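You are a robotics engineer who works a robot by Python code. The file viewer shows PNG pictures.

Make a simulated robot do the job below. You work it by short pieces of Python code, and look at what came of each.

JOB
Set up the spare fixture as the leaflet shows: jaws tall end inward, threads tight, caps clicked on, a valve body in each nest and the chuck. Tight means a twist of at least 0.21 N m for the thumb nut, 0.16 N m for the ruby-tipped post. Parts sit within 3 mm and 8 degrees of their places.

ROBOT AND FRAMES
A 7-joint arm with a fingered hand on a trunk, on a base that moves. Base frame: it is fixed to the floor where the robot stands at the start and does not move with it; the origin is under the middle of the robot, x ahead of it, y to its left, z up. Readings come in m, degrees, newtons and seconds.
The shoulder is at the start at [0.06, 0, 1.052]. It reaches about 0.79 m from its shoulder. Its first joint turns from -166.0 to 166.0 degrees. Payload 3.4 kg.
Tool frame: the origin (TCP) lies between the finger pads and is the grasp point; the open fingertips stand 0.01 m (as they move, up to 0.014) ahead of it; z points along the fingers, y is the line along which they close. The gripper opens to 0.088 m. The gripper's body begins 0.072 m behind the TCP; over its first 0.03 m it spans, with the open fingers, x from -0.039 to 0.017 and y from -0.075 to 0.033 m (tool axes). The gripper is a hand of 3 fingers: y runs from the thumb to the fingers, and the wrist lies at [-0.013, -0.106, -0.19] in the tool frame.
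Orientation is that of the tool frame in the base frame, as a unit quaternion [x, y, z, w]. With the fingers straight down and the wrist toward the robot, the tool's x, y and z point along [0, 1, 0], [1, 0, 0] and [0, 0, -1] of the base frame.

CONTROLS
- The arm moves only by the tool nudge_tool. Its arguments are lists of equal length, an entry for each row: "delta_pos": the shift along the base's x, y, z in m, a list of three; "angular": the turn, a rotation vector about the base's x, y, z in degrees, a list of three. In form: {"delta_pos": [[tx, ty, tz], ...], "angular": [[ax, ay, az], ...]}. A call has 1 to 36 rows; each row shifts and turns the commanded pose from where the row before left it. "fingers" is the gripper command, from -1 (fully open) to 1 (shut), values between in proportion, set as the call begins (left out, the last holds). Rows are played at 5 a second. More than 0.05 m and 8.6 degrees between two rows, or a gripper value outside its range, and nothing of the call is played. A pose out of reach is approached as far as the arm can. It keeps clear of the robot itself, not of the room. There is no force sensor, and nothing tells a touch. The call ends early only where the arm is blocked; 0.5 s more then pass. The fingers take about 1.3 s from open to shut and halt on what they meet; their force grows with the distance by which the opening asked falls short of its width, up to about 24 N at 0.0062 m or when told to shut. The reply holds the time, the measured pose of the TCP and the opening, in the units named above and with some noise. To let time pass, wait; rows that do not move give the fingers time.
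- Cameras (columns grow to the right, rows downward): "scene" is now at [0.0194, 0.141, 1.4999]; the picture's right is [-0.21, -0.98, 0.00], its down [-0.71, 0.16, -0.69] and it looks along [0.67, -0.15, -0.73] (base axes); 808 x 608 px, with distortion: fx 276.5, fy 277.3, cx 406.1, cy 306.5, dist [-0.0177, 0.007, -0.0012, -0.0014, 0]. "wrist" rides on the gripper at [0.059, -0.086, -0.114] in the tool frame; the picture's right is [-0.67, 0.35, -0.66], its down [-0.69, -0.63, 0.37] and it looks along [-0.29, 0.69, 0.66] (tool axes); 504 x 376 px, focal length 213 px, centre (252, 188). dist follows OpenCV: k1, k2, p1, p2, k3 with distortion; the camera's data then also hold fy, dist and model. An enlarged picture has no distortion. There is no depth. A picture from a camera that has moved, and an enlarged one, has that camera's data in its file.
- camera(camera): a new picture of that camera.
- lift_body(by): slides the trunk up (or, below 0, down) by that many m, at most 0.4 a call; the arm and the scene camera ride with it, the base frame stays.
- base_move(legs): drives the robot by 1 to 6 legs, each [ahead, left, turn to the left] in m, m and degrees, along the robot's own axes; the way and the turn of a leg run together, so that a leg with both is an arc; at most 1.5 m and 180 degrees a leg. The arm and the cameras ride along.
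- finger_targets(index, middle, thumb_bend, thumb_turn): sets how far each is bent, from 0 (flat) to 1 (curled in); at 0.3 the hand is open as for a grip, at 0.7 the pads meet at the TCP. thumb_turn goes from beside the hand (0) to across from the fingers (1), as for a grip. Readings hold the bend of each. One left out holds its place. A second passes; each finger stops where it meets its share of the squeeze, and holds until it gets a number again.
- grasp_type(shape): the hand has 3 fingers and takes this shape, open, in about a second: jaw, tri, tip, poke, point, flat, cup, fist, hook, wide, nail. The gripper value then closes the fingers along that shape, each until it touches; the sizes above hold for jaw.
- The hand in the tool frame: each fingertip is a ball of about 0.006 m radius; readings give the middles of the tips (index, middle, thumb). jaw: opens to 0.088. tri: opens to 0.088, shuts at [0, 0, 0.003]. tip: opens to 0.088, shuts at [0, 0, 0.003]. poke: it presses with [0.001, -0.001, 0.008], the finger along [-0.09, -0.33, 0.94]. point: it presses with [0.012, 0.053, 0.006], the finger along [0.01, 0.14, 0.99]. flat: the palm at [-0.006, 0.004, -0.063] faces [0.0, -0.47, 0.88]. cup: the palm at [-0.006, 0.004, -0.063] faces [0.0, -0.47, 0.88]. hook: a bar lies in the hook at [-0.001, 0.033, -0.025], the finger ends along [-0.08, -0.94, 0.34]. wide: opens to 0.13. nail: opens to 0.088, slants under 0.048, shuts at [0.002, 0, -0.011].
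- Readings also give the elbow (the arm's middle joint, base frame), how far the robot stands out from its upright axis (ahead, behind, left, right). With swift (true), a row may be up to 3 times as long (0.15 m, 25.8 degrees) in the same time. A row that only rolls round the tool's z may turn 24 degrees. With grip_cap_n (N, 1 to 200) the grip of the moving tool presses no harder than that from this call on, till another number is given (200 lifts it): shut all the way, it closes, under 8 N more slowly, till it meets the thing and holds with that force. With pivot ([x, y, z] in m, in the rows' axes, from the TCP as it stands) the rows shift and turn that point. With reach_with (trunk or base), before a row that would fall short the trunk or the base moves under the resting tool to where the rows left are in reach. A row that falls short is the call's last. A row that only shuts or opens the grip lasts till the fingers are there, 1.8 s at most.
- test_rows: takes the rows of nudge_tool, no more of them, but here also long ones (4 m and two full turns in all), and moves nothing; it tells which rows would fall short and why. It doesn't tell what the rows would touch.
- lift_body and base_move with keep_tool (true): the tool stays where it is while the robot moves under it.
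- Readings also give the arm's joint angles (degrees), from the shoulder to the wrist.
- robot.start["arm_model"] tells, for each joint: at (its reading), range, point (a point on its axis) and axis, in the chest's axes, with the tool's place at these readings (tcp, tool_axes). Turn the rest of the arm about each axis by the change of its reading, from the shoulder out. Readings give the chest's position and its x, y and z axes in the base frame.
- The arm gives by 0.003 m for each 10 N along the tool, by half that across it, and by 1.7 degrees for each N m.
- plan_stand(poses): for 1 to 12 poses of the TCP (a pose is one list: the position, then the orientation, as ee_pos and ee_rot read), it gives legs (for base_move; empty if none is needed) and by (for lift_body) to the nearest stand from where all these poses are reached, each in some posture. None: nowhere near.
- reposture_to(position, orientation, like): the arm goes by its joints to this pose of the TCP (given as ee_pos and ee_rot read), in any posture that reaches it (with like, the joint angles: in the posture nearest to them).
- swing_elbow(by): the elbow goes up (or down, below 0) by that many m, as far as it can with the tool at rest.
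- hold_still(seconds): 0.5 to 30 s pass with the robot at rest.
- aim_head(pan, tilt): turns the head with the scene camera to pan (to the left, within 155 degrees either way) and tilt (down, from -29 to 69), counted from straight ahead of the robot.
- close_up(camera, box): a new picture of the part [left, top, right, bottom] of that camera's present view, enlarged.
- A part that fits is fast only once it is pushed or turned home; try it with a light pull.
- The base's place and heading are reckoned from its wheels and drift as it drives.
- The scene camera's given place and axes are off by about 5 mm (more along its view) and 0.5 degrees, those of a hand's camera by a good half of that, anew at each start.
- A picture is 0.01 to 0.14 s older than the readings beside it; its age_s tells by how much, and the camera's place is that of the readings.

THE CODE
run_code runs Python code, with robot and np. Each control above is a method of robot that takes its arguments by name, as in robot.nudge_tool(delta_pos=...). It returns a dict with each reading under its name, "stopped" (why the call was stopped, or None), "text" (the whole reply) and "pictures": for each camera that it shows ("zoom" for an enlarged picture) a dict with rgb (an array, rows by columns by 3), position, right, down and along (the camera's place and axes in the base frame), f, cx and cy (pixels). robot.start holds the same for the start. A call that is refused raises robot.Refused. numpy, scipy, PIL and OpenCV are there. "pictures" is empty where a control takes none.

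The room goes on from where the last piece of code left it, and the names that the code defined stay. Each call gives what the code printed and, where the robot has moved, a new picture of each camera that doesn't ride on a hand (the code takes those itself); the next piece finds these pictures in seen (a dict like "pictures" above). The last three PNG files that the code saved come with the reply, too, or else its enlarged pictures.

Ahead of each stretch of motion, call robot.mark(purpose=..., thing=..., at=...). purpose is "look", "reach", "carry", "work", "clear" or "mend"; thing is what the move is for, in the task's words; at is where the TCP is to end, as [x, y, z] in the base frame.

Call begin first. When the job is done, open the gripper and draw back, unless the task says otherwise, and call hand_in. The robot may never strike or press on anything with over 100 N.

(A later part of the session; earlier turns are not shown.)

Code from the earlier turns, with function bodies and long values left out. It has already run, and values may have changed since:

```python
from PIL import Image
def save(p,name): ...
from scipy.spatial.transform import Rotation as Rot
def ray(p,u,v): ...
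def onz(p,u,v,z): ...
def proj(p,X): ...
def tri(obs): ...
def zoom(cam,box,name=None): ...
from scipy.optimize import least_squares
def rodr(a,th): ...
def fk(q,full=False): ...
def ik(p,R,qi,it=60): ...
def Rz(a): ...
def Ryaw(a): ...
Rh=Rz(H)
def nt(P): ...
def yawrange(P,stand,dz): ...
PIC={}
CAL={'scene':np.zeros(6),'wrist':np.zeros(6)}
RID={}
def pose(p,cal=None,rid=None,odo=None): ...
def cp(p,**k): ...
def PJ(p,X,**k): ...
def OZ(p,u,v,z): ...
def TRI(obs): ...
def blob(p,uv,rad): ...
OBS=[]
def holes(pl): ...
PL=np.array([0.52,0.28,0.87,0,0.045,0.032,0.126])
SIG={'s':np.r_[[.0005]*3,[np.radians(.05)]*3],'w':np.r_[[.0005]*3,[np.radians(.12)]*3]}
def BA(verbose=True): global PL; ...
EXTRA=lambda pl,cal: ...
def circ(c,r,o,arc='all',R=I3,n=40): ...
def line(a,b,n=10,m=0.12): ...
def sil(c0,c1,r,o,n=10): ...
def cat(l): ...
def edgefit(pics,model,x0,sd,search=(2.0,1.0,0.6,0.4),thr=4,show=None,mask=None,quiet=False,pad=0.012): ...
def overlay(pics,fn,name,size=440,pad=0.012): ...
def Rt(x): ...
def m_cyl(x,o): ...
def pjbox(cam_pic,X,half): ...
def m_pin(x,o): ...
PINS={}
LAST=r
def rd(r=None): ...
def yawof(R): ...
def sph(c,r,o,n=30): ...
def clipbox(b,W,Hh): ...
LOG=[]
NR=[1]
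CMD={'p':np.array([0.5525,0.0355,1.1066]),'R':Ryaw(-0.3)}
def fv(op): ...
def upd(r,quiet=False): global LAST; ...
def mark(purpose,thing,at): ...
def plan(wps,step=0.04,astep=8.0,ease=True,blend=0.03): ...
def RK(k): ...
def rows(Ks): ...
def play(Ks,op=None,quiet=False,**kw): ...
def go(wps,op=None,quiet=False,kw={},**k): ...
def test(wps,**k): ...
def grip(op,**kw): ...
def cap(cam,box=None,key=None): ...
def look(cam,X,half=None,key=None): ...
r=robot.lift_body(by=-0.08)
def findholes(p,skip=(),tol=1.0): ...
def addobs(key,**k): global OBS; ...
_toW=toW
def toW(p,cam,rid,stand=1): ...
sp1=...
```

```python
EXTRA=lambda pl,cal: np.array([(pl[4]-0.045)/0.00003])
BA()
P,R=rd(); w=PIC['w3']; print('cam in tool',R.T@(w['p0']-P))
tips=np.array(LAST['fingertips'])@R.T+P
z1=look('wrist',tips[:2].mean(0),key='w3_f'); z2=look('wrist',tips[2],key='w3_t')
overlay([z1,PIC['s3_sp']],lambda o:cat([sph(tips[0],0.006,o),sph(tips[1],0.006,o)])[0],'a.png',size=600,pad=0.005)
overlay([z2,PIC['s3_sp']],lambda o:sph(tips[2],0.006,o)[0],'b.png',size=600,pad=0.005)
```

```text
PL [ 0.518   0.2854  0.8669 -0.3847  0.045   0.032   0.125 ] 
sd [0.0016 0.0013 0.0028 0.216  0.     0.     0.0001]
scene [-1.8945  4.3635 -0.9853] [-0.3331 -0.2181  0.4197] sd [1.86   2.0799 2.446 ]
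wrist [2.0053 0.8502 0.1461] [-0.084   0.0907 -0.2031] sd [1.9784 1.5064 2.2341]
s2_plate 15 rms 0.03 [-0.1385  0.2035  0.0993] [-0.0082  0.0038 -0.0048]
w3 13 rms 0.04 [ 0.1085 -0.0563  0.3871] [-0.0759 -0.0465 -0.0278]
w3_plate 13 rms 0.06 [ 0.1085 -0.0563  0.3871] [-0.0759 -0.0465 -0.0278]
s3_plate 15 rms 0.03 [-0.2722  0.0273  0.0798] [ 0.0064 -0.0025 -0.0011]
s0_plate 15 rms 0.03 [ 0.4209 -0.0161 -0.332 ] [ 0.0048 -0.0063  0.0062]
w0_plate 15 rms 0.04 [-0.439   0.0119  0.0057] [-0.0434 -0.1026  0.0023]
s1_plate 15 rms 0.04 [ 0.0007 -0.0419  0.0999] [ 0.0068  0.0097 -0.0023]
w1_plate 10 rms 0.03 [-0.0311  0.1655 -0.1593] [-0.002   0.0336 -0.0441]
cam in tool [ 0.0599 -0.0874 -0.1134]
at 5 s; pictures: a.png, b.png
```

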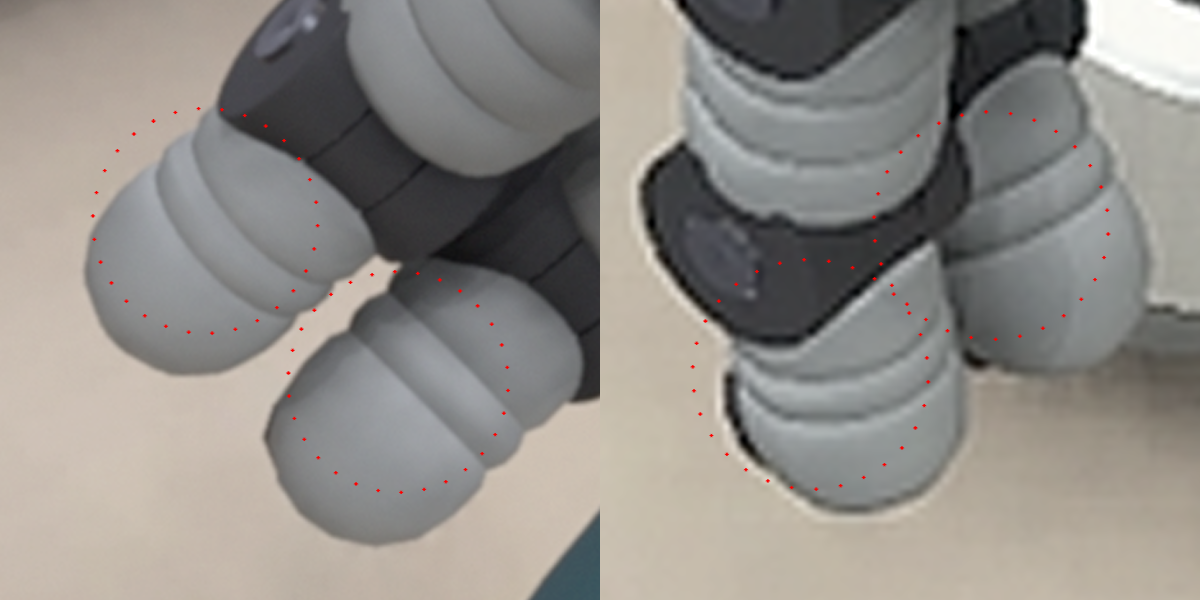

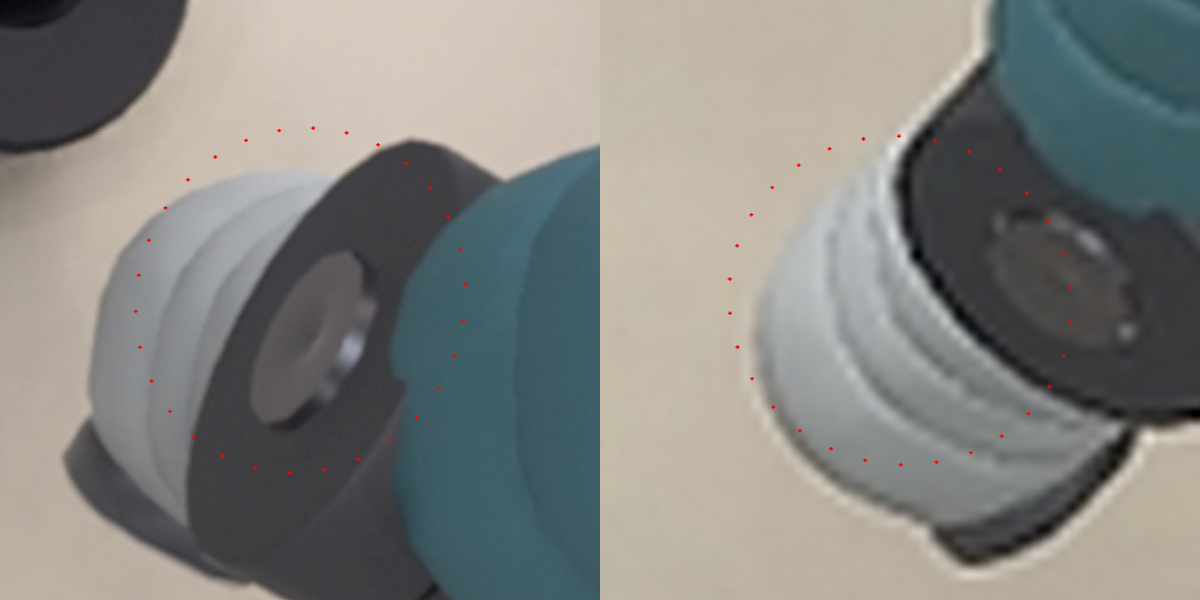

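```python
def m_tip(x,o):
    c=np.array([x['x'],x['y'],x['z']]); d=c-o; d/=np.linalg.norm(d); t=x['dir']-d*(d@x['dir']); t/=np.linalg.norm(t); g=np.cross(d,t)
    a=np.linspace(-1.3,1.3,24)[:,None]; return c+x['r']*(np.cos(a)*t+np.sin(a)*g),-np.sin(a)*t+np.cos(a)*g
RCT=np.mean([rd(l)[1].T@PIC[k]['R0'] for l,k in[(LOG[0]['r'],'w2'),(LOG[1]['r'],'w3')]]+[np.array([[-0.6711,-0.6849,-0.2839],[0.3493,-0.6298,0.6938],[-0.654,0.3664,0.6619]])],0)
U,_,Vt=np.linalg.svd(RCT);RCT=U@Vt; print(RCT)
o,Rc=pose(PIC['w3']); Rtool=Rc@Rot.from_rotvec(CAL['wrist'][3:]).as_matrix().T@RCT.T
for i in (0,1):
    g=tips[i]+[-0.001,-0.001,-0.001]
    f=edgefit([PIC['w3_f'],PIC['s3_sp']],m_tip,dict(x=g[0],y=g[1],z=g[2],r=0.006,dir=R@np.array([0,-0.35,0.93])),dict(x=.003,y=.003,z=.003,r=.0003),show='ab'[i]+'.png',search=(2,1,.6,.4),pad=0.006)
    c=np.array([f['x'],f['y'],f['z']]); print('diff',(c-tips[i])*1e3,'cam in tool',np.array(LAST['fingertips'][i])+Rtool.T@(o-c))
print('by BA',R.T@(o-P), np.degrees(Rot.from_matrix(Rtool@R.T).as_rotvec()))
```

```text
[[-0.6702 -0.6849 -0.2859]
 [ 0.3479 -0.6302  0.6941]
 [-0.6556  0.3657  0.6606]]
{'x': 0.56159, 'y': 0.057, 'z': 0.91098, 'r': 0.00572} n [24, 24] inl 0.94
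diff [-1.9462 -1.9197 -0.5809] cam in tool [ 0.0586 -0.0844 -0.1154]
{'x': 0.56815, 'y': 0.0442, 'z': 0.91108, 'r': 0.00578} n [24, 24] inl 0.71
diff [-1.9672 -2.1232 -1.621 ] cam in tool [ 0.0588 -0.0843 -0.1165]
by BA [ 0.0578 -0.0871 -0.1147] [-0.0011 -0.0737 -0.0229]
at 5 s; pictures: a.png, b.png
```

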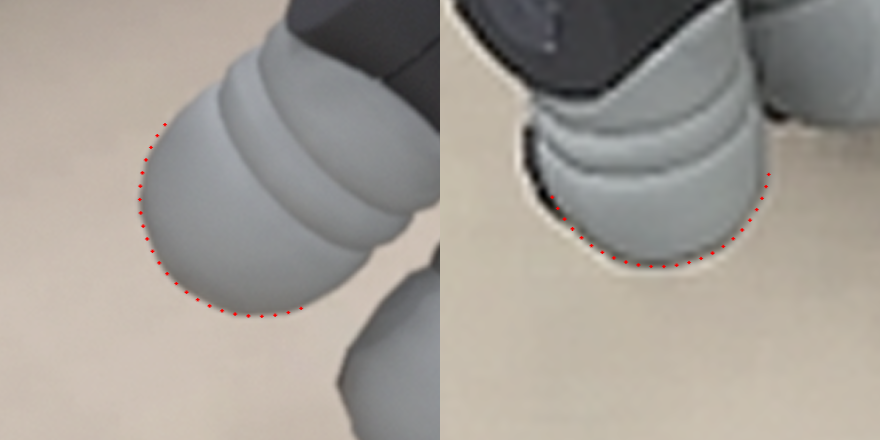

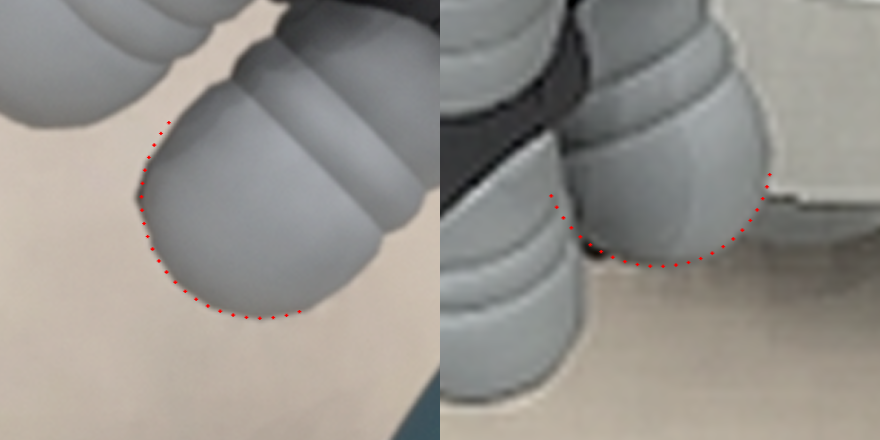

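```python
CIT=np.array([0.0587,-0.0845,-0.116]); CITn=np.array([0.0586,-0.0863,-0.1142])
EXTRA=lambda pl,cal: np.r_[(pl[4]-0.045)/0.00003,(RCT@cal['wrist'][:3]-(CIT-CITn))/0.0008]
BA()
def tcp(p):
    o,Rc=pose(p); Rtool=Rc@Rot.from_rotvec(CAL['wrist'][3:]).as_matrix().T@RCT.T
    return o-Rtool@CIT,Rtool
def pnp(p,extra=(),skip=(),quiet=False):
    RID.pop(p['rid'],None); ps=[p]+list(extra); hs=[findholes(q,skip=skip) for q in ps]; Hh=holes(PL); sg=SIG[p['rid'][0]]
    n=sum(len(h) for h in hs)
    if n==0:
        if not quiet: print('no holes',p['rid'])
        return 0
    def f(d):
        return np.concatenate([((PJ(q,Hh[list(h)],rid={p['rid']:d})-np.array(list(h.values())))/0.1).ravel() for q,h in zip(ps,hs) if h]+[d/sg])
    s=least_squares(f,np.zeros(6),x_scale=sg,loss='cauchy',f_scale=3) if False else least_squares(f,np.zeros(6),x_scale=sg,loss='soft_l1')
    s=least_squares(f,s.x,x_scale=sg,loss='cauchy',f_scale=2)
    RID[p['rid']]=s.x
    if not quiet: print(p['rid'],'holes',n,'med %.2f'%np.median(np.abs(s.fun[:-6])*0.1),'corr',np.round(s.x[:3]*1e3,2),np.round(np.degrees(s.x[3:]),2))
    return n
OFFS=[]
def where(quiet=False,**k):
    p=cap('wrist',key='w%d'%NR[0]); n=pnp(p,quiet=quiet,**k); P,R=tcp(p); off=P-CMD['p']; w=np.degrees(Rot.from_matrix(R@CMD['R'].T).as_rotvec())
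    OFFS.append((NR[0],CMD['p'].copy(),CMD.get('yaw'),off,w,n))
    if not quiet: print('tcp',P,'off mm',np.round(off*1e3,2),'deg',np.round(w,2))
    return P,R,off
def swhere(quiet=False):
    p=look('scene',[0.59,0.22,0.867],key='s%d_plate'%NR[0]); pnp(p,quiet=quiet); return p
P,R,off=where()
sp1=edgefit([PIC[k] for k in['s1_sp','w1_sp','s3_sp','w3_sp']],m_cyl,sp1,dict(x=.003,y=.003,z=.003,r=.002,h=.003,ri=.001))
ZT=sp1['z']-0.015; print('table',ZT,'plate',PL[2])
def tcp_for(X,yaw,loc=(-0.0015,0.0007,0)): return np.array(X)-Ryaw(yaw)@np.array(loc)
tg=tcp_for([sp1['x'],sp1['y'],ZT+0.0125],25)
mark('reach','black spacer',tg)
go([(tg-off,25)],step=0.02)
P,R,off=where()
save(look('wrist',P,half=50),'a.png')
```

```text
PL [ 0.5189  0.287   0.8676 -0.4179  0.045   0.032   0.125 ] 
sd [0.0011 0.0008 0.0008 0.2167 0.     0.     0.0001]
scene [-3.8405  3.3874 -1.1572] [-0.338  -0.1941  0.4431] sd [1.482  0.9855 0.9857]
wrist [ 1.9149 -1.1523 -0.0406] [-0.1109  0.0862 -0.1832] sd [0.7421 0.7331 0.7502]
s2_plate 15 rms 0.03 [-0.1649  0.2238  0.1008] [-0.0087  0.0043 -0.0054]
w3 13 rms 0.04 [ 0.5168 -0.233   0.3505] [-0.0759 -0.0626 -0.031 ]
w3_plate 13 rms 0.06 [ 0.5168 -0.233   0.3505] [-0.0759 -0.0626 -0.031 ]
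s3_plate 15 rms 0.03 [-0.2989  0.0474  0.0812] [ 0.0059 -0.002  -0.0017]
s0_plate 15 rms 0.03 [ 0.534  -0.0236 -0.3305] [ 0.0065 -0.0078  0.0074]
w0_plate 15 rms 0.04 [-0.5506  0.0188 -0.0022] [-0.042  -0.1105  0.0022]
s1_plate 15 rms 0.04 [-0.0128 -0.0226  0.104 ] [ 0.0064  0.0107 -0.0027]
w1_plate 10 rms 0.03 [-0.1389  0.2063 -0.1359] [ 0.0045  0.051  -0.0454]
w3 holes 13 med 0.02 corr [ 0.53 -0.28  0.24] [-0.06 -0.07 -0.02]
tcp [0.5385 0.0415 0.9153] off mm [-1.49 -2.01  0.32] deg [-0.07 -0.31 -0.25]
{'x': 0.54018, 'y': 0.0435, 'z': 0.86507, 'r': 0.01085, 'h': 0.01482, 'ri': 0.00441} n [106, 105, 107, 107] inl 0.83
table 0.8500740594101567 plate 0.8676238326244674
#4 t=6.2 P [0.5386 0.0453 0.8631] yaw 24.8 err mm [-1.8 -1.3  0.8] deg [-0.19 -0.17 -0.23] op 0.0458 q [  9  -3 -28 134  51  41 -99] chest z 0.9717 
w4 holes 6 med 0.03 corr [ 0.49 -0.8  -0.11] [-0.   -0.1  -0.08]
tcp [0.5394 0.0451 0.8633] off mm [-1.01 -1.52  1.07] deg [-0.17 -0.27 -0.37]
at 6 s; pictures: scene, a.png
```

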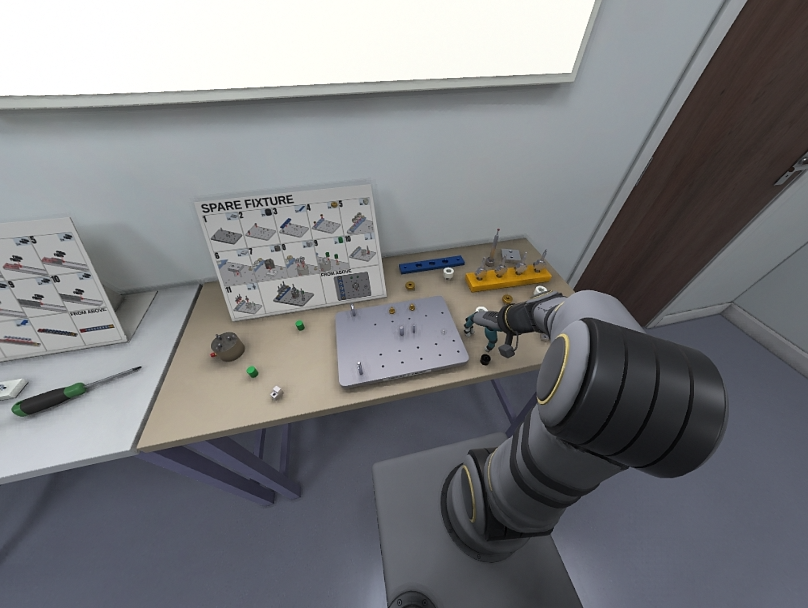

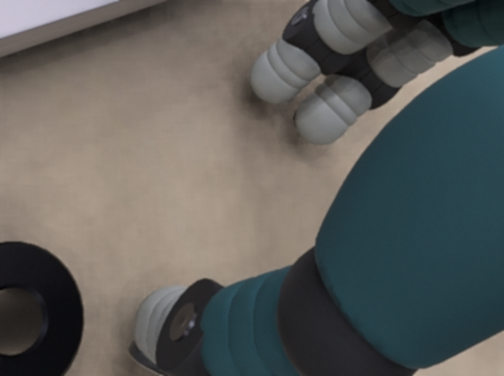

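```python
print(LAST['text'])
s=swhere()
p=look('scene',[0.52,0.03,0.87],key='s4_sp'); save(p,'a.png')
Image.fromarray(PIC['w4']['rgb']).resize((1008,752),Image.BICUBIC).save('b.png')
save(PIC['s3_sp'],'c.png')
print(OZ(cap('scene'),485,357,0.865))
```

```text
time_s: 6.2
ee_pos: [0.5228, -0.1371, 0.8631]
ee_rot: [0.674, 0.739, -0.001, 0.002]
opening: 0.0458
shape: jaw
bend: [0.49, 0.49, 0.48, 1.0]
fingertips: [[0.0055, 0.029, 0.0043], [-0.0087, 0.0297, 0.0032], [-0.0002, -0.029, 0.0033]]
joint angles: [8.7, -3.1, -28.0, 134.3, 50.8, 41.1, -99.3]
elbow: [0.275, 0.0505, 1.234]
joints allow a turn about the tool's z of: [30.0, -180.0]
trunk travel left (down, up): [-0.445, 0.145]
robot x, y, heading: [0.2122, 0.0919, -19.9]
stands out: [0.43, 0.275, 0.274, 0.281]
chest position: [0.2117, 0.0951, 0.9717]
chest axes: [[0.941, -0.3385, 0.0006], [0.3385, 0.941, -0.0003], [-0.0004, 0.0005, 1.0]]
head pan, tilt: [-12.3, 46.7]
s4 holes 15 med 0.02 corr [-0.36  0.02  0.04] [ 0.01 -0.01  0.  ]
[0.4903 0.0503 0.865 ]
at 6 s; pictures: a.png, b.png, c.png
```

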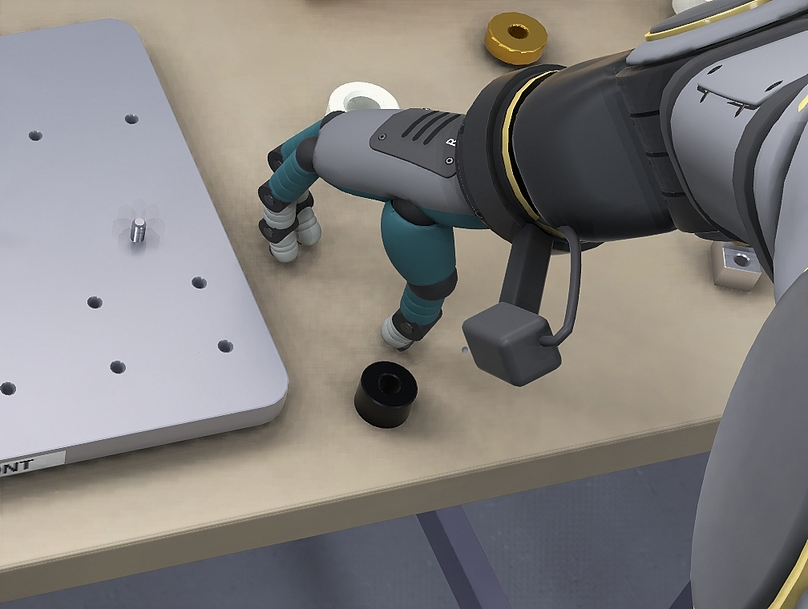

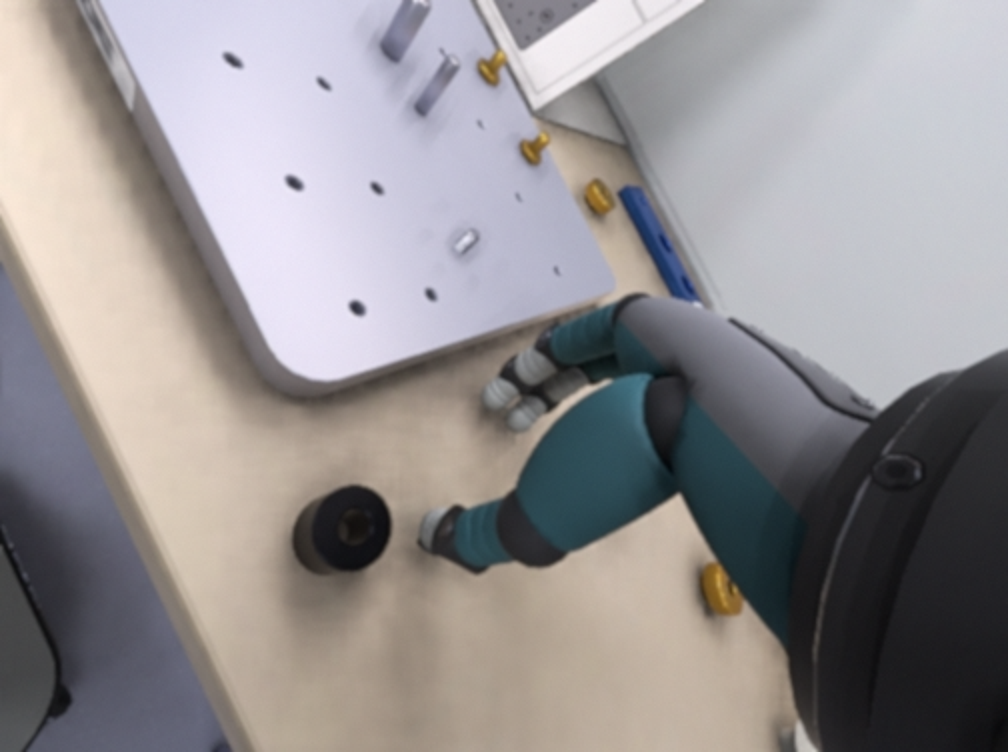

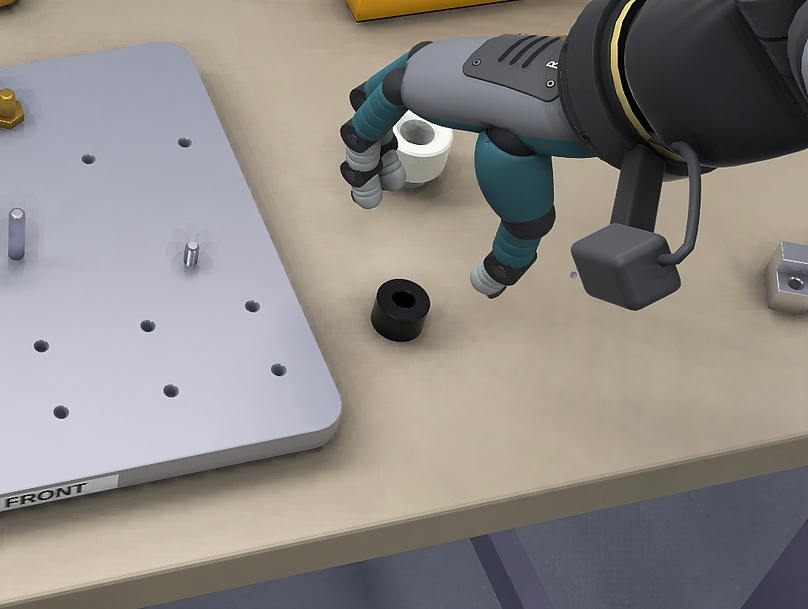

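```python
g=dict(sp1); c=OZ(PIC['s4_sp'],388,381,sp1['z']); g.update(x=c[0],y=c[1])
look('wrist',c-[0,0,0.007],half=36,key='w4_sp')
sp1=edgefit([PIC['s4_sp'],PIC['w4_sp']],m_cyl,g,dict(x=.003,y=.003,z=.003),show='a.png')
tg=tcp_for([sp1['x'],sp1['y'],ZT+0.0125],25)
test([(CMD['p']+[0,0,0.028],25),(tg-off+[0,0,0.028],25),(tg-off,25)],step=0.02,blend=0.012)
```

```text
{'x': 0.4874, 'y': 0.0493, 'z': 0.86514} n [108, 110] inl 0.80
every row is in reach
fingertips at the last pose, as now bent (base frame): [[0.505, -0.107, 0.858], [0.506, -0.121, 0.859], [0.448, -0.117, 0.859]]
at 6 s; pictures: scene, a.png
```

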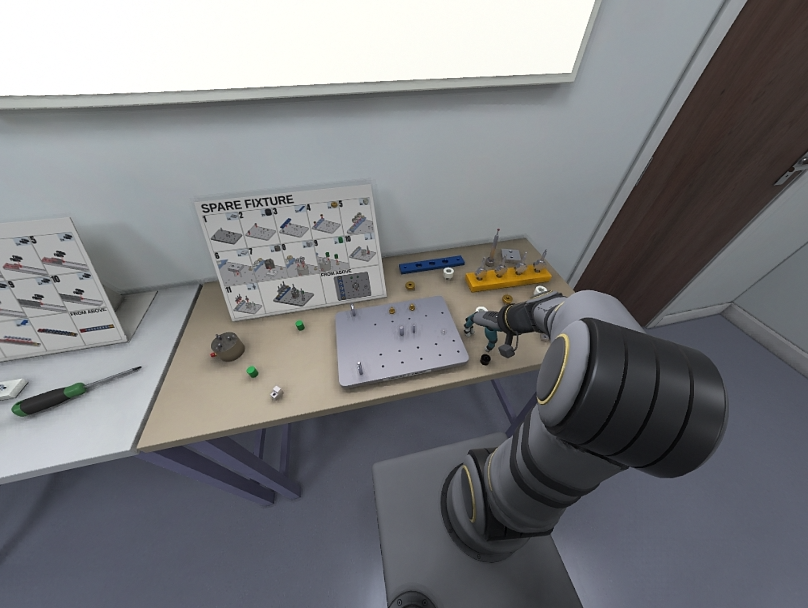

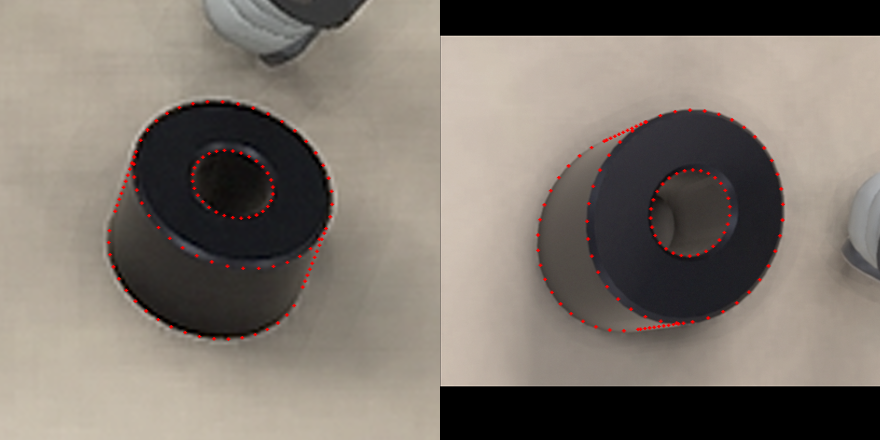

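```python
mark('mend','black spacer',tg)
go([(CMD['p']+[0,0,0.028],25),(tg-off+[0,0,0.028],25),(tg-off+[0,0,0.018],25)],step=0.02,blend=0.012)
P,R,off=where()
p=look('wrist',[sp1['x'],sp1['y'],0.858],half=40)
s2=edgefit([p],m_cyl,sp1,dict(x=.003,y=.003),show='a.png')
if np.hypot(s2['x']-sp1['x'],s2['y']-sp1['y'])<0.001:
    go([(tg-off,25)],step=0.01)
    P,R,off=where()
    save(look('wrist',P,half=50),'b.png')
```

```text
#5 t=8.6 P [0.4876 0.0511 0.8797] yaw 25.1 err mm [ 0.5 -0.8  0.2] deg [0.04 0.11 0.09] op 0.0458 q [ 12 -16 -29 142  39  44 -93] chest z 0.9717 
w5 holes 8 med 0.05 corr [ 0.52  0.34 -0.2 ] [-0.06 -0.07 -0.09]
tcp [0.4877 0.0504 0.8802] off mm [ 0.51 -1.5   0.67] deg [-0.02  0.13  0.13]
{'x': 0.48747, 'y': 0.0492} n [105] inl 0.77
#6 t=9.8 P [0.4862 0.0517 0.8621] yaw 25.1 err mm [ 0.6 -0.2  0.2] deg [0.04 0.11 0.09] op 0.0458 q [ 11 -14 -31 144  42  42 -99] chest z 0.9717 
w6 holes 7 med 0.03 corr [-0.8  -1.65 -0.23] [-0.07  0.02  0.02]
tcp [0.4858 0.0501 0.8629] off mm [ 0.14 -1.79  1.02] deg [-0.04  0.09  0.09]
at 10 s; pictures: scene, a.png, b.png
```

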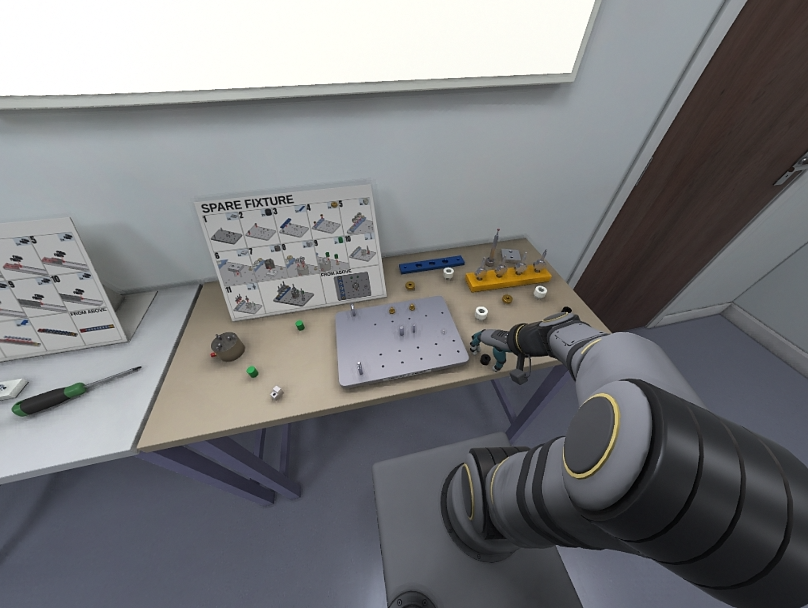

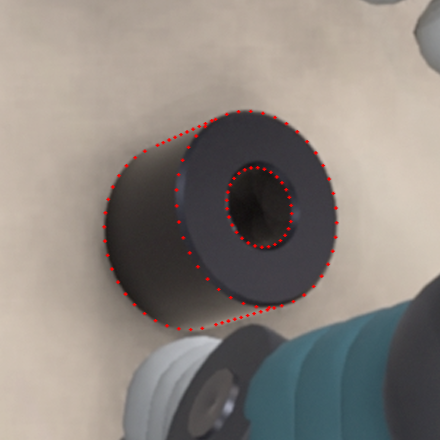

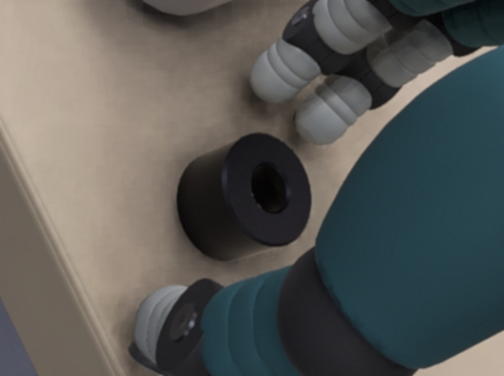

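```python
SIG['w']=np.r_[[.0008]*3,[np.radians(.1)]*3]
swhere(); look('scene',[0.72,-0.06,0.86],key='s6_right'); look('scene',[0.80,0.10,0.86],key='s6_back')
mark('reach','black spacer',tg)
grip(0,grip_cap_n=14)
print(LAST['fingertips'])
P,R,off=where()
s=swhere()
pw=look('wrist',P,half=40); ps=look('scene',P)
h=edgefit([pw,ps],m_cyl,dict(sp1,rx=0,ry=0),dict(x=.003,y=.003,z=.002,rx=.05,ry=.05),show='a.png')
print('in hand',R.T@(np.array([h['x'],h['y'],h['z']])-P))
```

```text
s6 holes 15 med 0.03 corr [-0.32  0.05  0.09] [ 0.01 -0.   -0.  ]
#7 t=11.6 P [0.4863 0.0518 0.8618] yaw 25.1 err mm [ 0.7 -0.1 -0.1] deg [0.04 0.11 0.09] op 0.0122 q [ 11 -14 -31 144  42  42 -99] chest z 0.9717 
[[0.0051, 0.0102, 0.0042], [-0.0091, 0.0131, 0.0034], [-0.0003, -0.0146, 0.0029]]
w7 holes 7 med 0.03 corr [-0.83 -1.66 -0.47] [-0.03  0.   -0.02]
tcp [0.4858 0.0502 0.8624] off mm [ 0.19 -1.64  0.49] deg [-0.02  0.08  0.07]
s7 holes 15 med 0.02 corr [-0.31  0.1   0.13] [ 0.01 -0.   -0.  ]
{'x': 0.48703, 'y': 0.0472, 'z': 0.865, 'rx': -0.01319, 'ry': 0.00967} n [77, 104] inl 0.68
in hand [-0.0033 -0.0002 -0.0026]
at 12 s; pictures: scene, a.png
```

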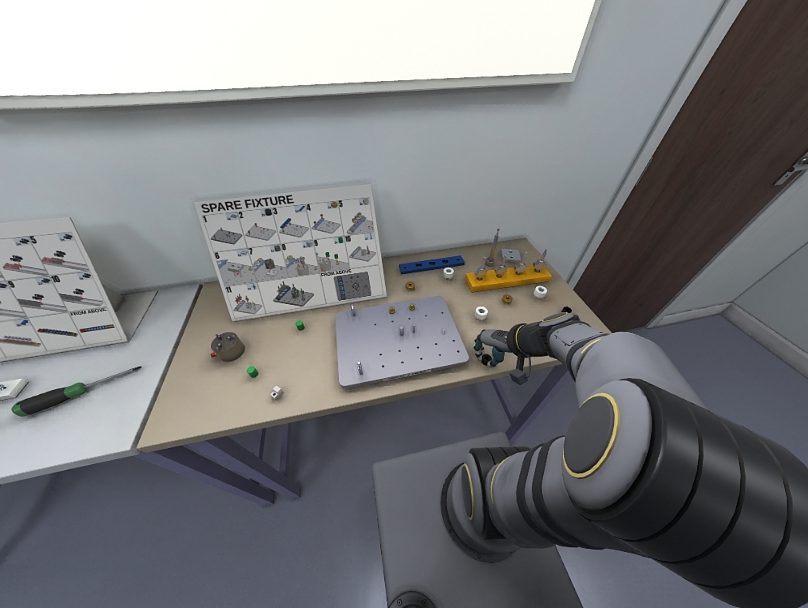

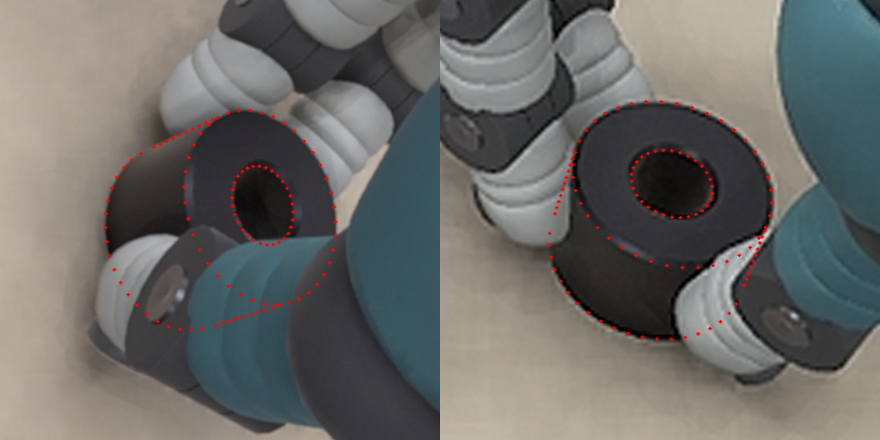

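```python
def pose_of(x): return np.array([x['x'],x['y'],x['z']]),Rt(x)
def with_pose(x,c,Rp):
    x=dict(x); z=Rp[:,2]; ax=np.cross([0,0,1],z); s=np.linalg.norm(ax); w=ax/s*np.arcsin(min(1,s)) if s>1e-9 else np.zeros(3)
    Ry=Rot.from_rotvec(w).as_matrix().T@Rp
    x.update(x=c[0],y=c[1],z=c[2],rx=w[0],ry=w[1],a=np.degrees(np.arctan2(Ry[1,0],Ry[0,0]))); return x
HELD={}
def hold(x,P,R):
    c,Rp=pose_of(x); HELD.update(x=dict(x),c=R.T@(c-P),R=R.T@Rp); print('in hand mm',np.round(HELD['c']*1e3,2))
def held(P,R): return with_pose(HELD['x'],P+R@HELD['c'],R@HELD['R'])
hold(dict(h,rx=0,ry=0),P,R)
ps_=[PIC[k] for k in('s0_plate','s1_plate','s2_plate','s3_plate','s6_plate','w0_plate','w1_plate','w3_plate')]
for n in['studN','studF','pinB','pinS']:
    g=dict(PINS[n]); g['z']+=PL[2]-g['zb']; g['zb']=PL[2]; g['x']+=0.0005;g['y']+=0.002
    PINS[n]=edgefit(ps_,m_pin,g,dict(x=.002,y=.002,z=.003,r=.001),search=(3,1.5,1,.6,.4),show='b.png' if n=='studF' else None,pad=0.006)
def cmd_for(X,yaw,off):
    return np.array(X)-Ryaw(yaw)@HELD['c']-off
st=PINS['studF']; X=np.array([st['x'],st['y'],st['z']+0.015+0.006])
tg=cmd_for(X,60,off)
mark('carry','black spacer',tg)
go([(CMD['p']+[0.005,0.005,0.06],28),(tg+[-0.02,-0.03,0.02],58),(tg,60)],step=0.04)
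P,R,off=where(); s=swhere()
pw=look('wrist',P,half=45); ps=look('scene',P)
h=edgefit([pw,ps],m_cyl,held(P,R),dict(x=.002,y=.002,z=.002,rx=.03,ry=.03),show='a.png')
hold(h,P,R); save(PIC['w%d'%NR[0]],'c.png')
```

```text
in hand mm [-3.25 -0.19 -2.6 ]
{'x': 0.51153, 'y': 0.33712, 'z': 0.91213, 'r': 0.00373} n [64, 64, 64, 64, 64, 63, 0, 0] inl 0.90
{'x': 0.68774, 'y': 0.33587, 'z': 0.91228, 'r': 0.00377} n [52, 39, 48, 48, 49, 60, 56, 15] inl 0.80
{'x': 0.59855, 'y': 0.2264, 'z': 0.89549, 'r': 0.00544} n [64, 64, 64, 64, 64, 60, 64, 62] inl 0.83
{'x': 0.59837, 'y': 0.19538, 'z': 0.89536, 'r': 0.00345} n [64, 64, 64, 64, 64, 62, 64, 64] inl 0.84
#8 t=14.9 P [0.6855 0.3381 0.9307] yaw 60.1 err mm [ 0.7 -1.2  0.5] deg [0.01 0.11 0.06] op 0.0098 q [-12  20   0  92  38  49 -70] chest z 0.9718 
w8 holes 1 med 0.01 corr [ 1.17 -0.25  0.23] [-0.01 -0.04 -0.  ]
tcp [0.6859 0.3376 0.9301] off mm [ 1.05 -1.7  -0.12] deg [0.11 0.04 0.06]
s8 holes 12 med 0.02 corr [-0.36 -0.14  0.06] [ 0.02 -0.01 -0.  ]
{'x': 0.69032, 'y': 0.33423, 'z': 0.93321, 'rx': -0.01319, 'ry': 0.05728} n [62, 85] inl 0.65
in hand mm [-5.52 -0.71 -3.16]
at 15 s; pictures: scene, b.png, a.png, c.png
```

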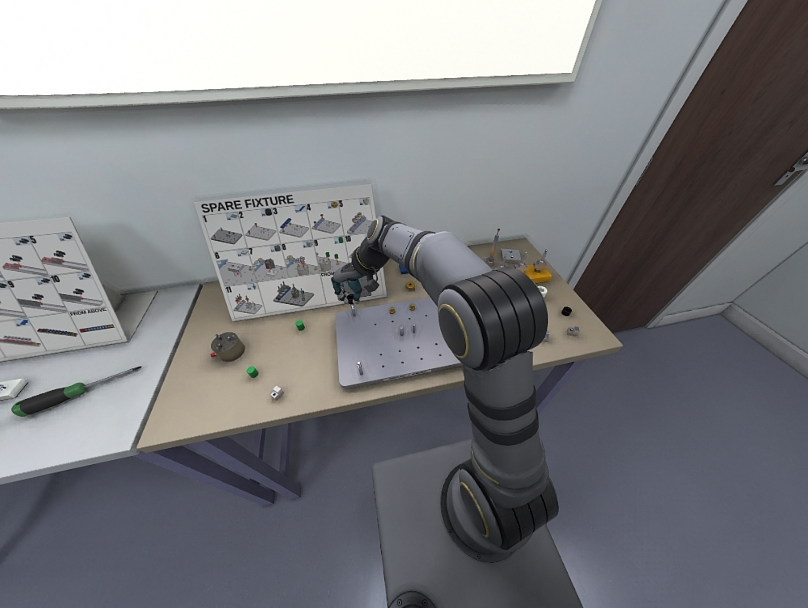

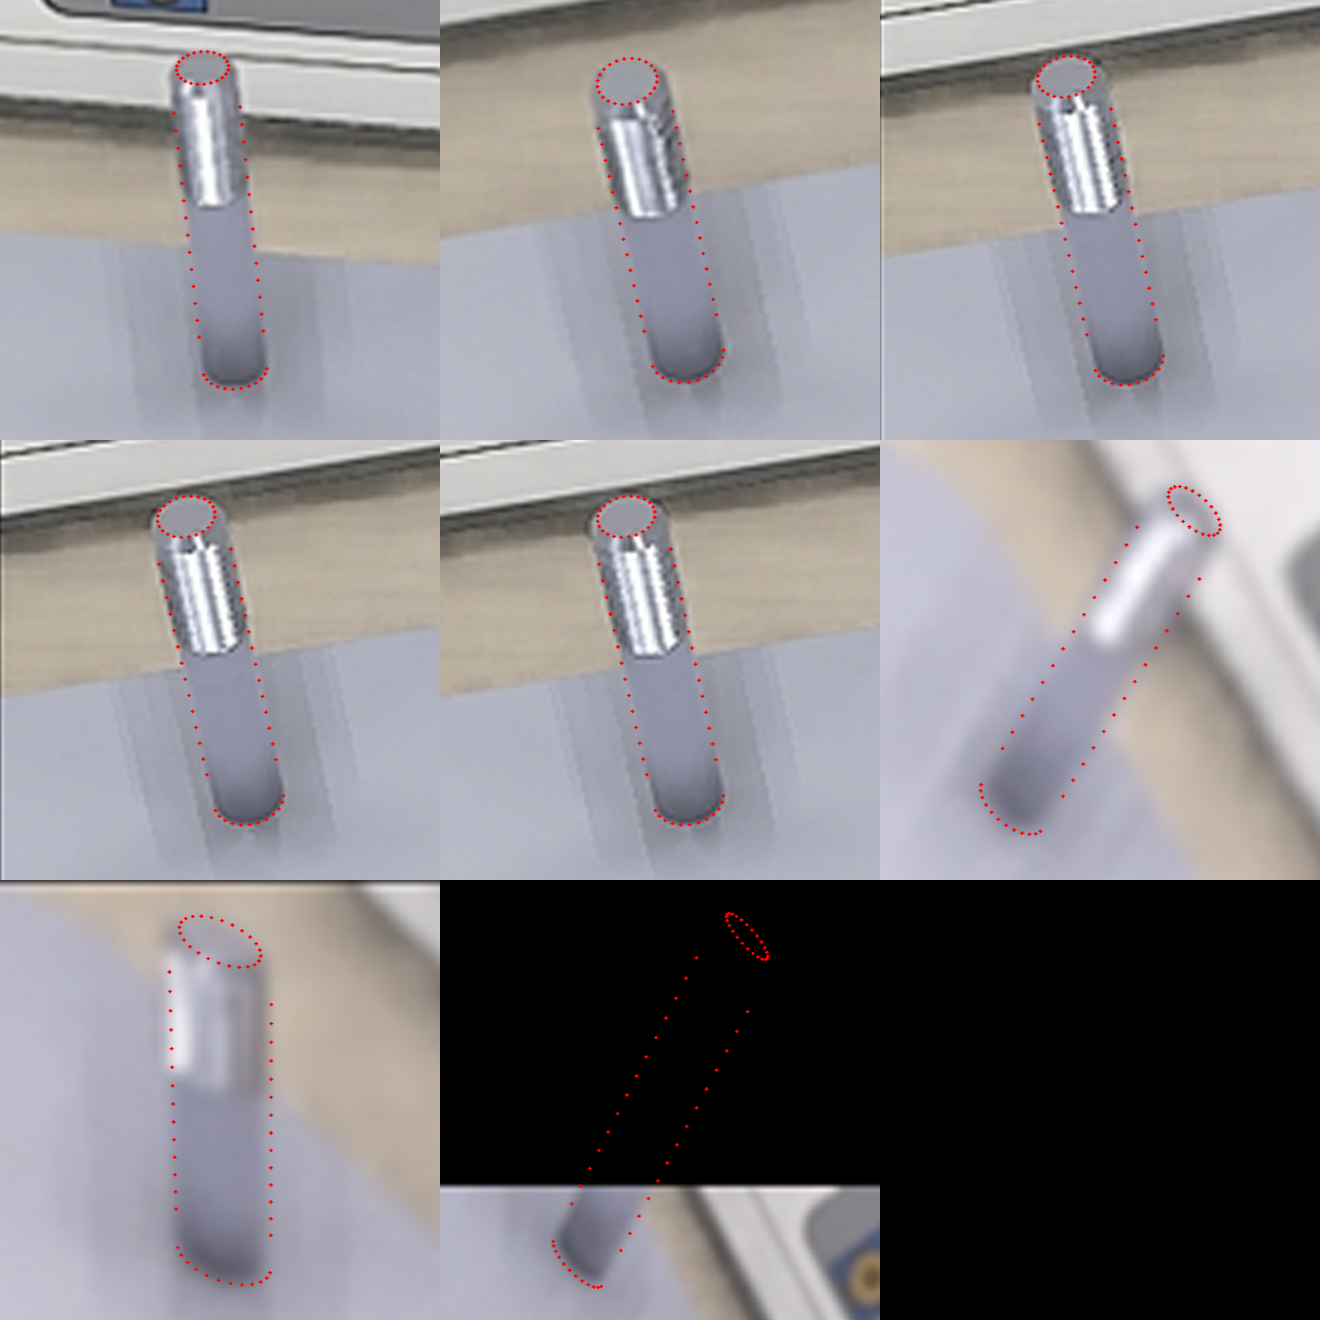

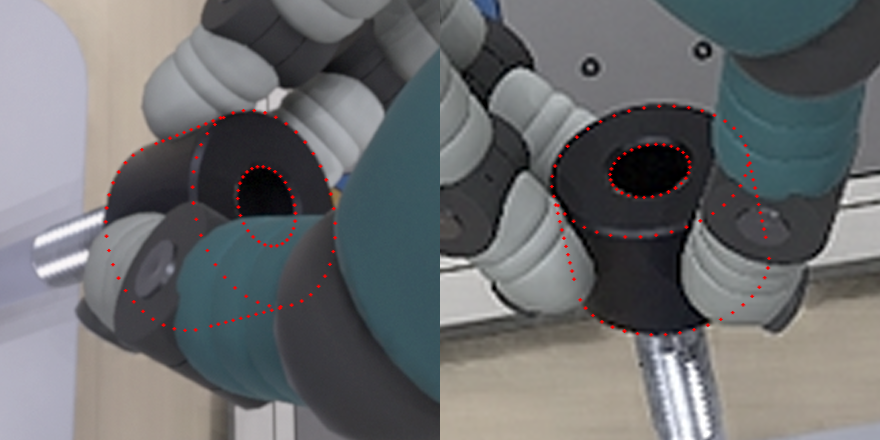

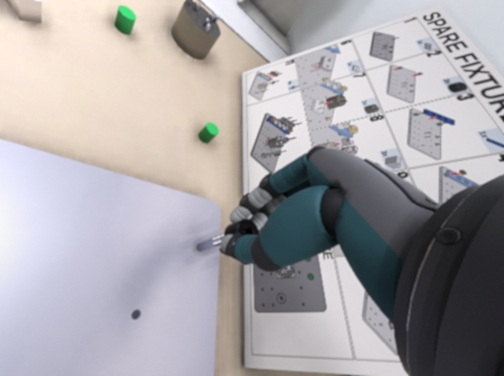

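```python
print(LAST['fingertips'])
def bottom(x): c,Rp=pose_of(x); return c-Rp[:,2]*x['h']
d=np.array([st['x'],st['y'],st['z']+0.0015])-bottom(h); print(d*1e3)
go([(CMD['p']+d,None)])
print(LAST['fingertips'])
P,R,off=where(); s=swhere()
pw=look('wrist',P+[0,0,-0.01],half=55); ps=look('scene',P)
g=edgefit([pw],m_pin,st,dict(x=.002,y=.002),show='b.png')
h=edgefit([pw,ps],m_cyl,held(P,R),dict(x=.002,y=.002,z=.002,rx=.03,ry=.03),show='a.png')
hold(h,P,R); print('err',(np.array([st['x'],st['y'],st['z']])-bottom(h))*1e3)
```

```text
[[0.0057, 0.0065, 0.0022], [-0.0101, 0.012, 0.0026], [0.0005, -0.0145, 0.0026]]
[-1.7253  1.839  -4.6344]
#9 t=15.6 P [0.6853 0.3392 0.9266] yaw 60.1 err mm [ 2.2 -1.9  1.1] deg [0.01 0.11 0.06] op 0.0098 q [-12  20   0  92  38  48 -70] chest z 0.9718 
[[0.0057, 0.0065, 0.0022], [-0.0105, 0.0125, 0.0041], [-0.0012, -0.0139, 0.0033]]
w9 holes 1 med 0.01 corr [ 0.84 -0.31  0.22] [-0.01 -0.04 -0.  ]
tcp [0.6842 0.3386 0.9267] off mm [ 1.12 -2.6   1.19] deg [0.08 0.03 0.15]
s9 holes 12 med 0.02 corr [-0.31 -0.13  0.06] [ 0.02 -0.01 -0.  ]
{'x': 0.68783, 'y': 0.33601} n [36] inl 0.58
{'x': 0.68907, 'y': 0.33515, 'z': 0.92961, 'rx': 0.00586, 'ry': 0.03284} n [63, 83] inl 0.75
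in hand mm [-5.89 -0.53 -2.88]
err [-0.84    0.6387 -2.5225]
at 16 s; pictures: scene, b.png, a.png
```

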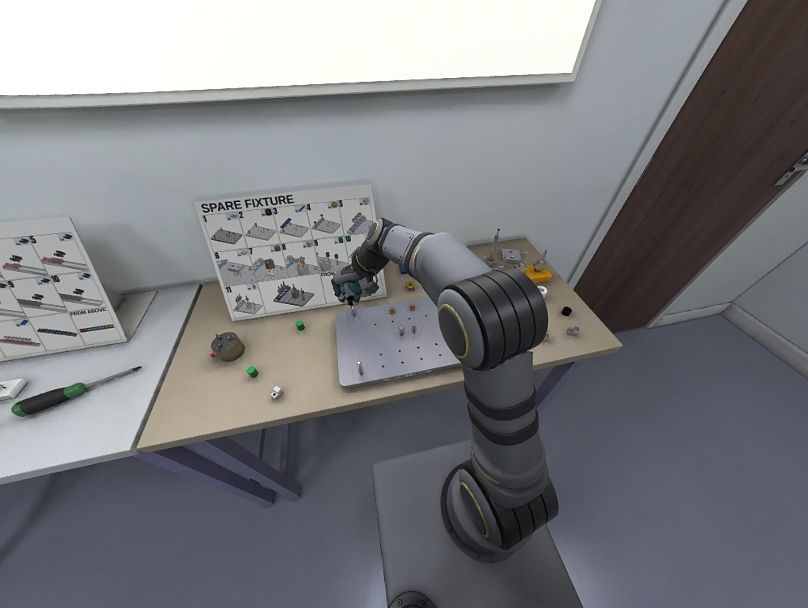

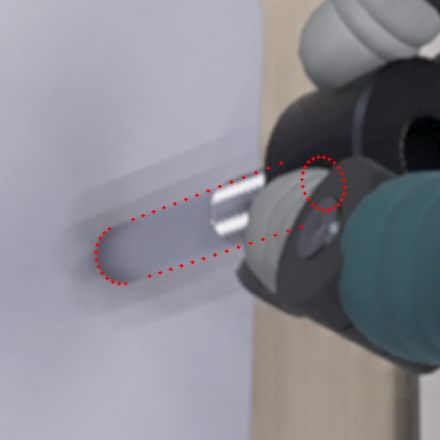

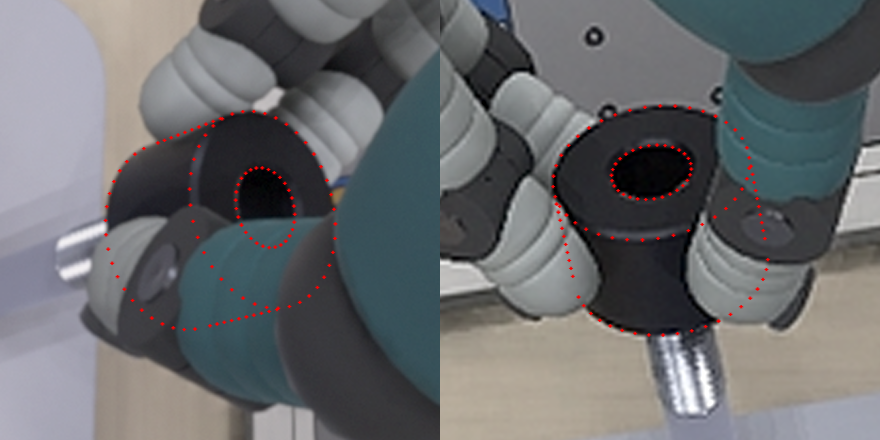

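```python
p0=CMD['p']+[-0.0009,0.0007,0]
play(np.array([np.r_[p0+[0,0,-dz],60,0,0] for dz in(0.0005,0.002,0.004,0.007,0.010)]))
P,R,off=where(); s=swhere()
pw=look('wrist',P+[0,0,-0.01],half=55); ps=look('scene',P)
h=edgefit([pw,ps],m_cyl,held(P,R),dict(x=.002,y=.002,z=.002,rx=.03,ry=.03),show='a.png')
hold(h,P,R); print('err',(np.array([st['x'],st['y'],st['z']])-bottom(h))*1e3)
```

```text
#10 t=17.0 P [0.6829 0.3424 0.9166] yaw 60.1 err mm [0.7 0.5 1.1] deg [0.01 0.11 0.06] op 0.0103 q [-12  21   0  94  39  46 -71] chest z 0.9718 
w10 holes 1 med 0.01 corr [-0.38  0.82 -0.16] [0.03 0.02 0.01]
tcp [0.6837 0.34   0.9155] off mm [ 1.5  -1.85 -0.01] deg [0.09 0.11 0.03]
s10 holes 12 med 0.01 corr [-0.34 -0.17  0.08] [ 0.02 -0.01 -0.  ]
{'x': 0.68807, 'y': 0.33632, 'z': 0.91931, 'rx': -0.0301, 'ry': 0.0391} n [62, 83] inl 0.56
in hand mm [-5.61 -1.   -3.79]
err [ 0.2493 -0.0036  7.7736]
at 17 s; pictures: scene, a.png
```

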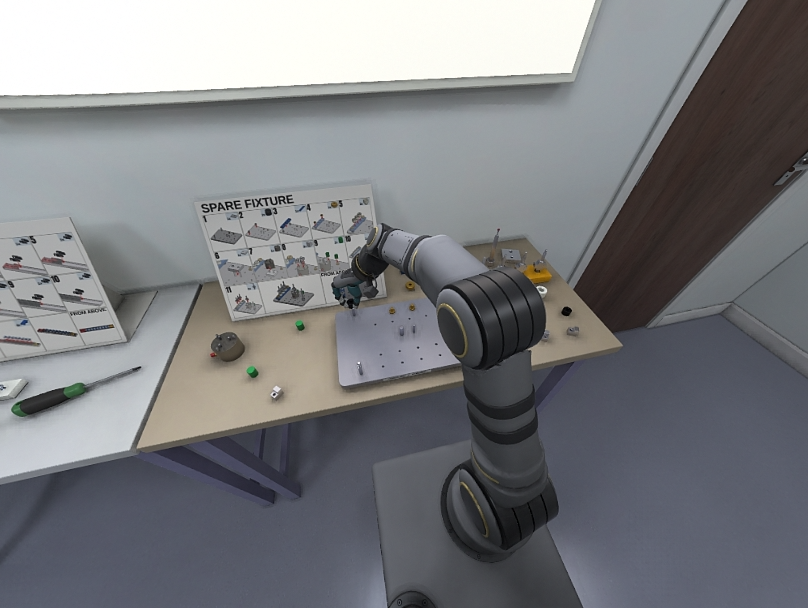

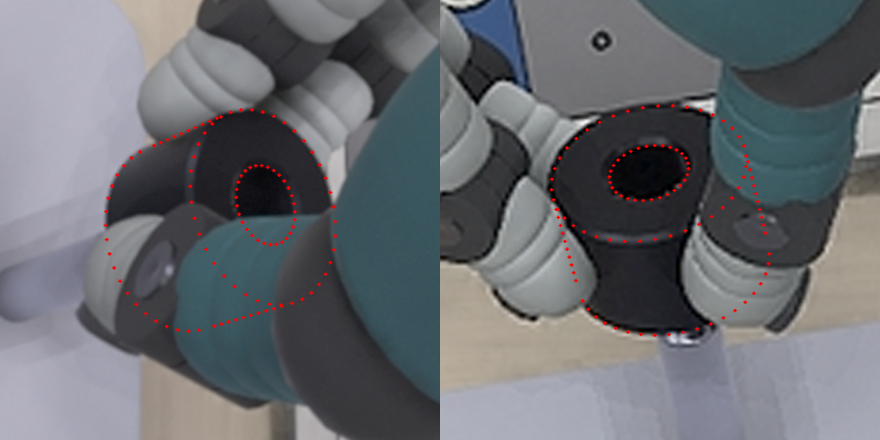

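```python
dz=bottom(h)[2]-PL[2]
go([(CMD['p']+[-0.0002,0,-dz+0.0003],None)],step=0.009)
P,R,off=where(); s=swhere()
pw=look('wrist',P,half=55); ps=look('scene',P)
h=edgefit([pw,ps],m_cyl,held(P,R),dict(x=.002,y=.002,z=.002,rx=.03,ry=.03),show='a.png')
print('gap',(bottom(h)[2]-PL[2])*1e3)
c=OZ(cap('scene'),566,309,ZT+0.015); ps=look('scene',c+[0,0.05,0],key='s11_right'); save(ps,'b.png')
sp2=edgefit([ps,PIC['s1_right']],m_cyl,dict(sp1,x=c[0],y=c[1]),dict(x=.004,y=.004),search=(4,2,1,.5),show='c.png')
```

```text
#11 t=18.6 P [0.6831 0.3408 0.8806] yaw 60.2 err mm [ 1.1 -1.1  1.6] deg [0.14 0.22 0.21] op 0.0097 q [-10  24   2  97  42  42 -76] chest z 0.9718 
w11 holes 1 med 0.00 corr [0.2  0.05 0.08] [ 0.   -0.01  0.  ]
tcp [0.6829 0.3397 0.8793] off mm [ 0.88 -2.13  0.38] deg [0.08 0.18 0.14]
s11 holes 12 med 0.02 corr [-0.31 -0.19  0.13] [ 0.03 -0.01  0.  ]
{'x': 0.68705, 'y': 0.33632, 'z': 0.88275, 'rx': -0.03618, 'ry': -0.00259} n [56, 79] inl 0.61
gap 0.3142250059199325
{'x': 0.57826, 'y': -0.22859} n [110, 110] inl 0.94
at 19 s; pictures: scene, a.png, b.png, c.png
```

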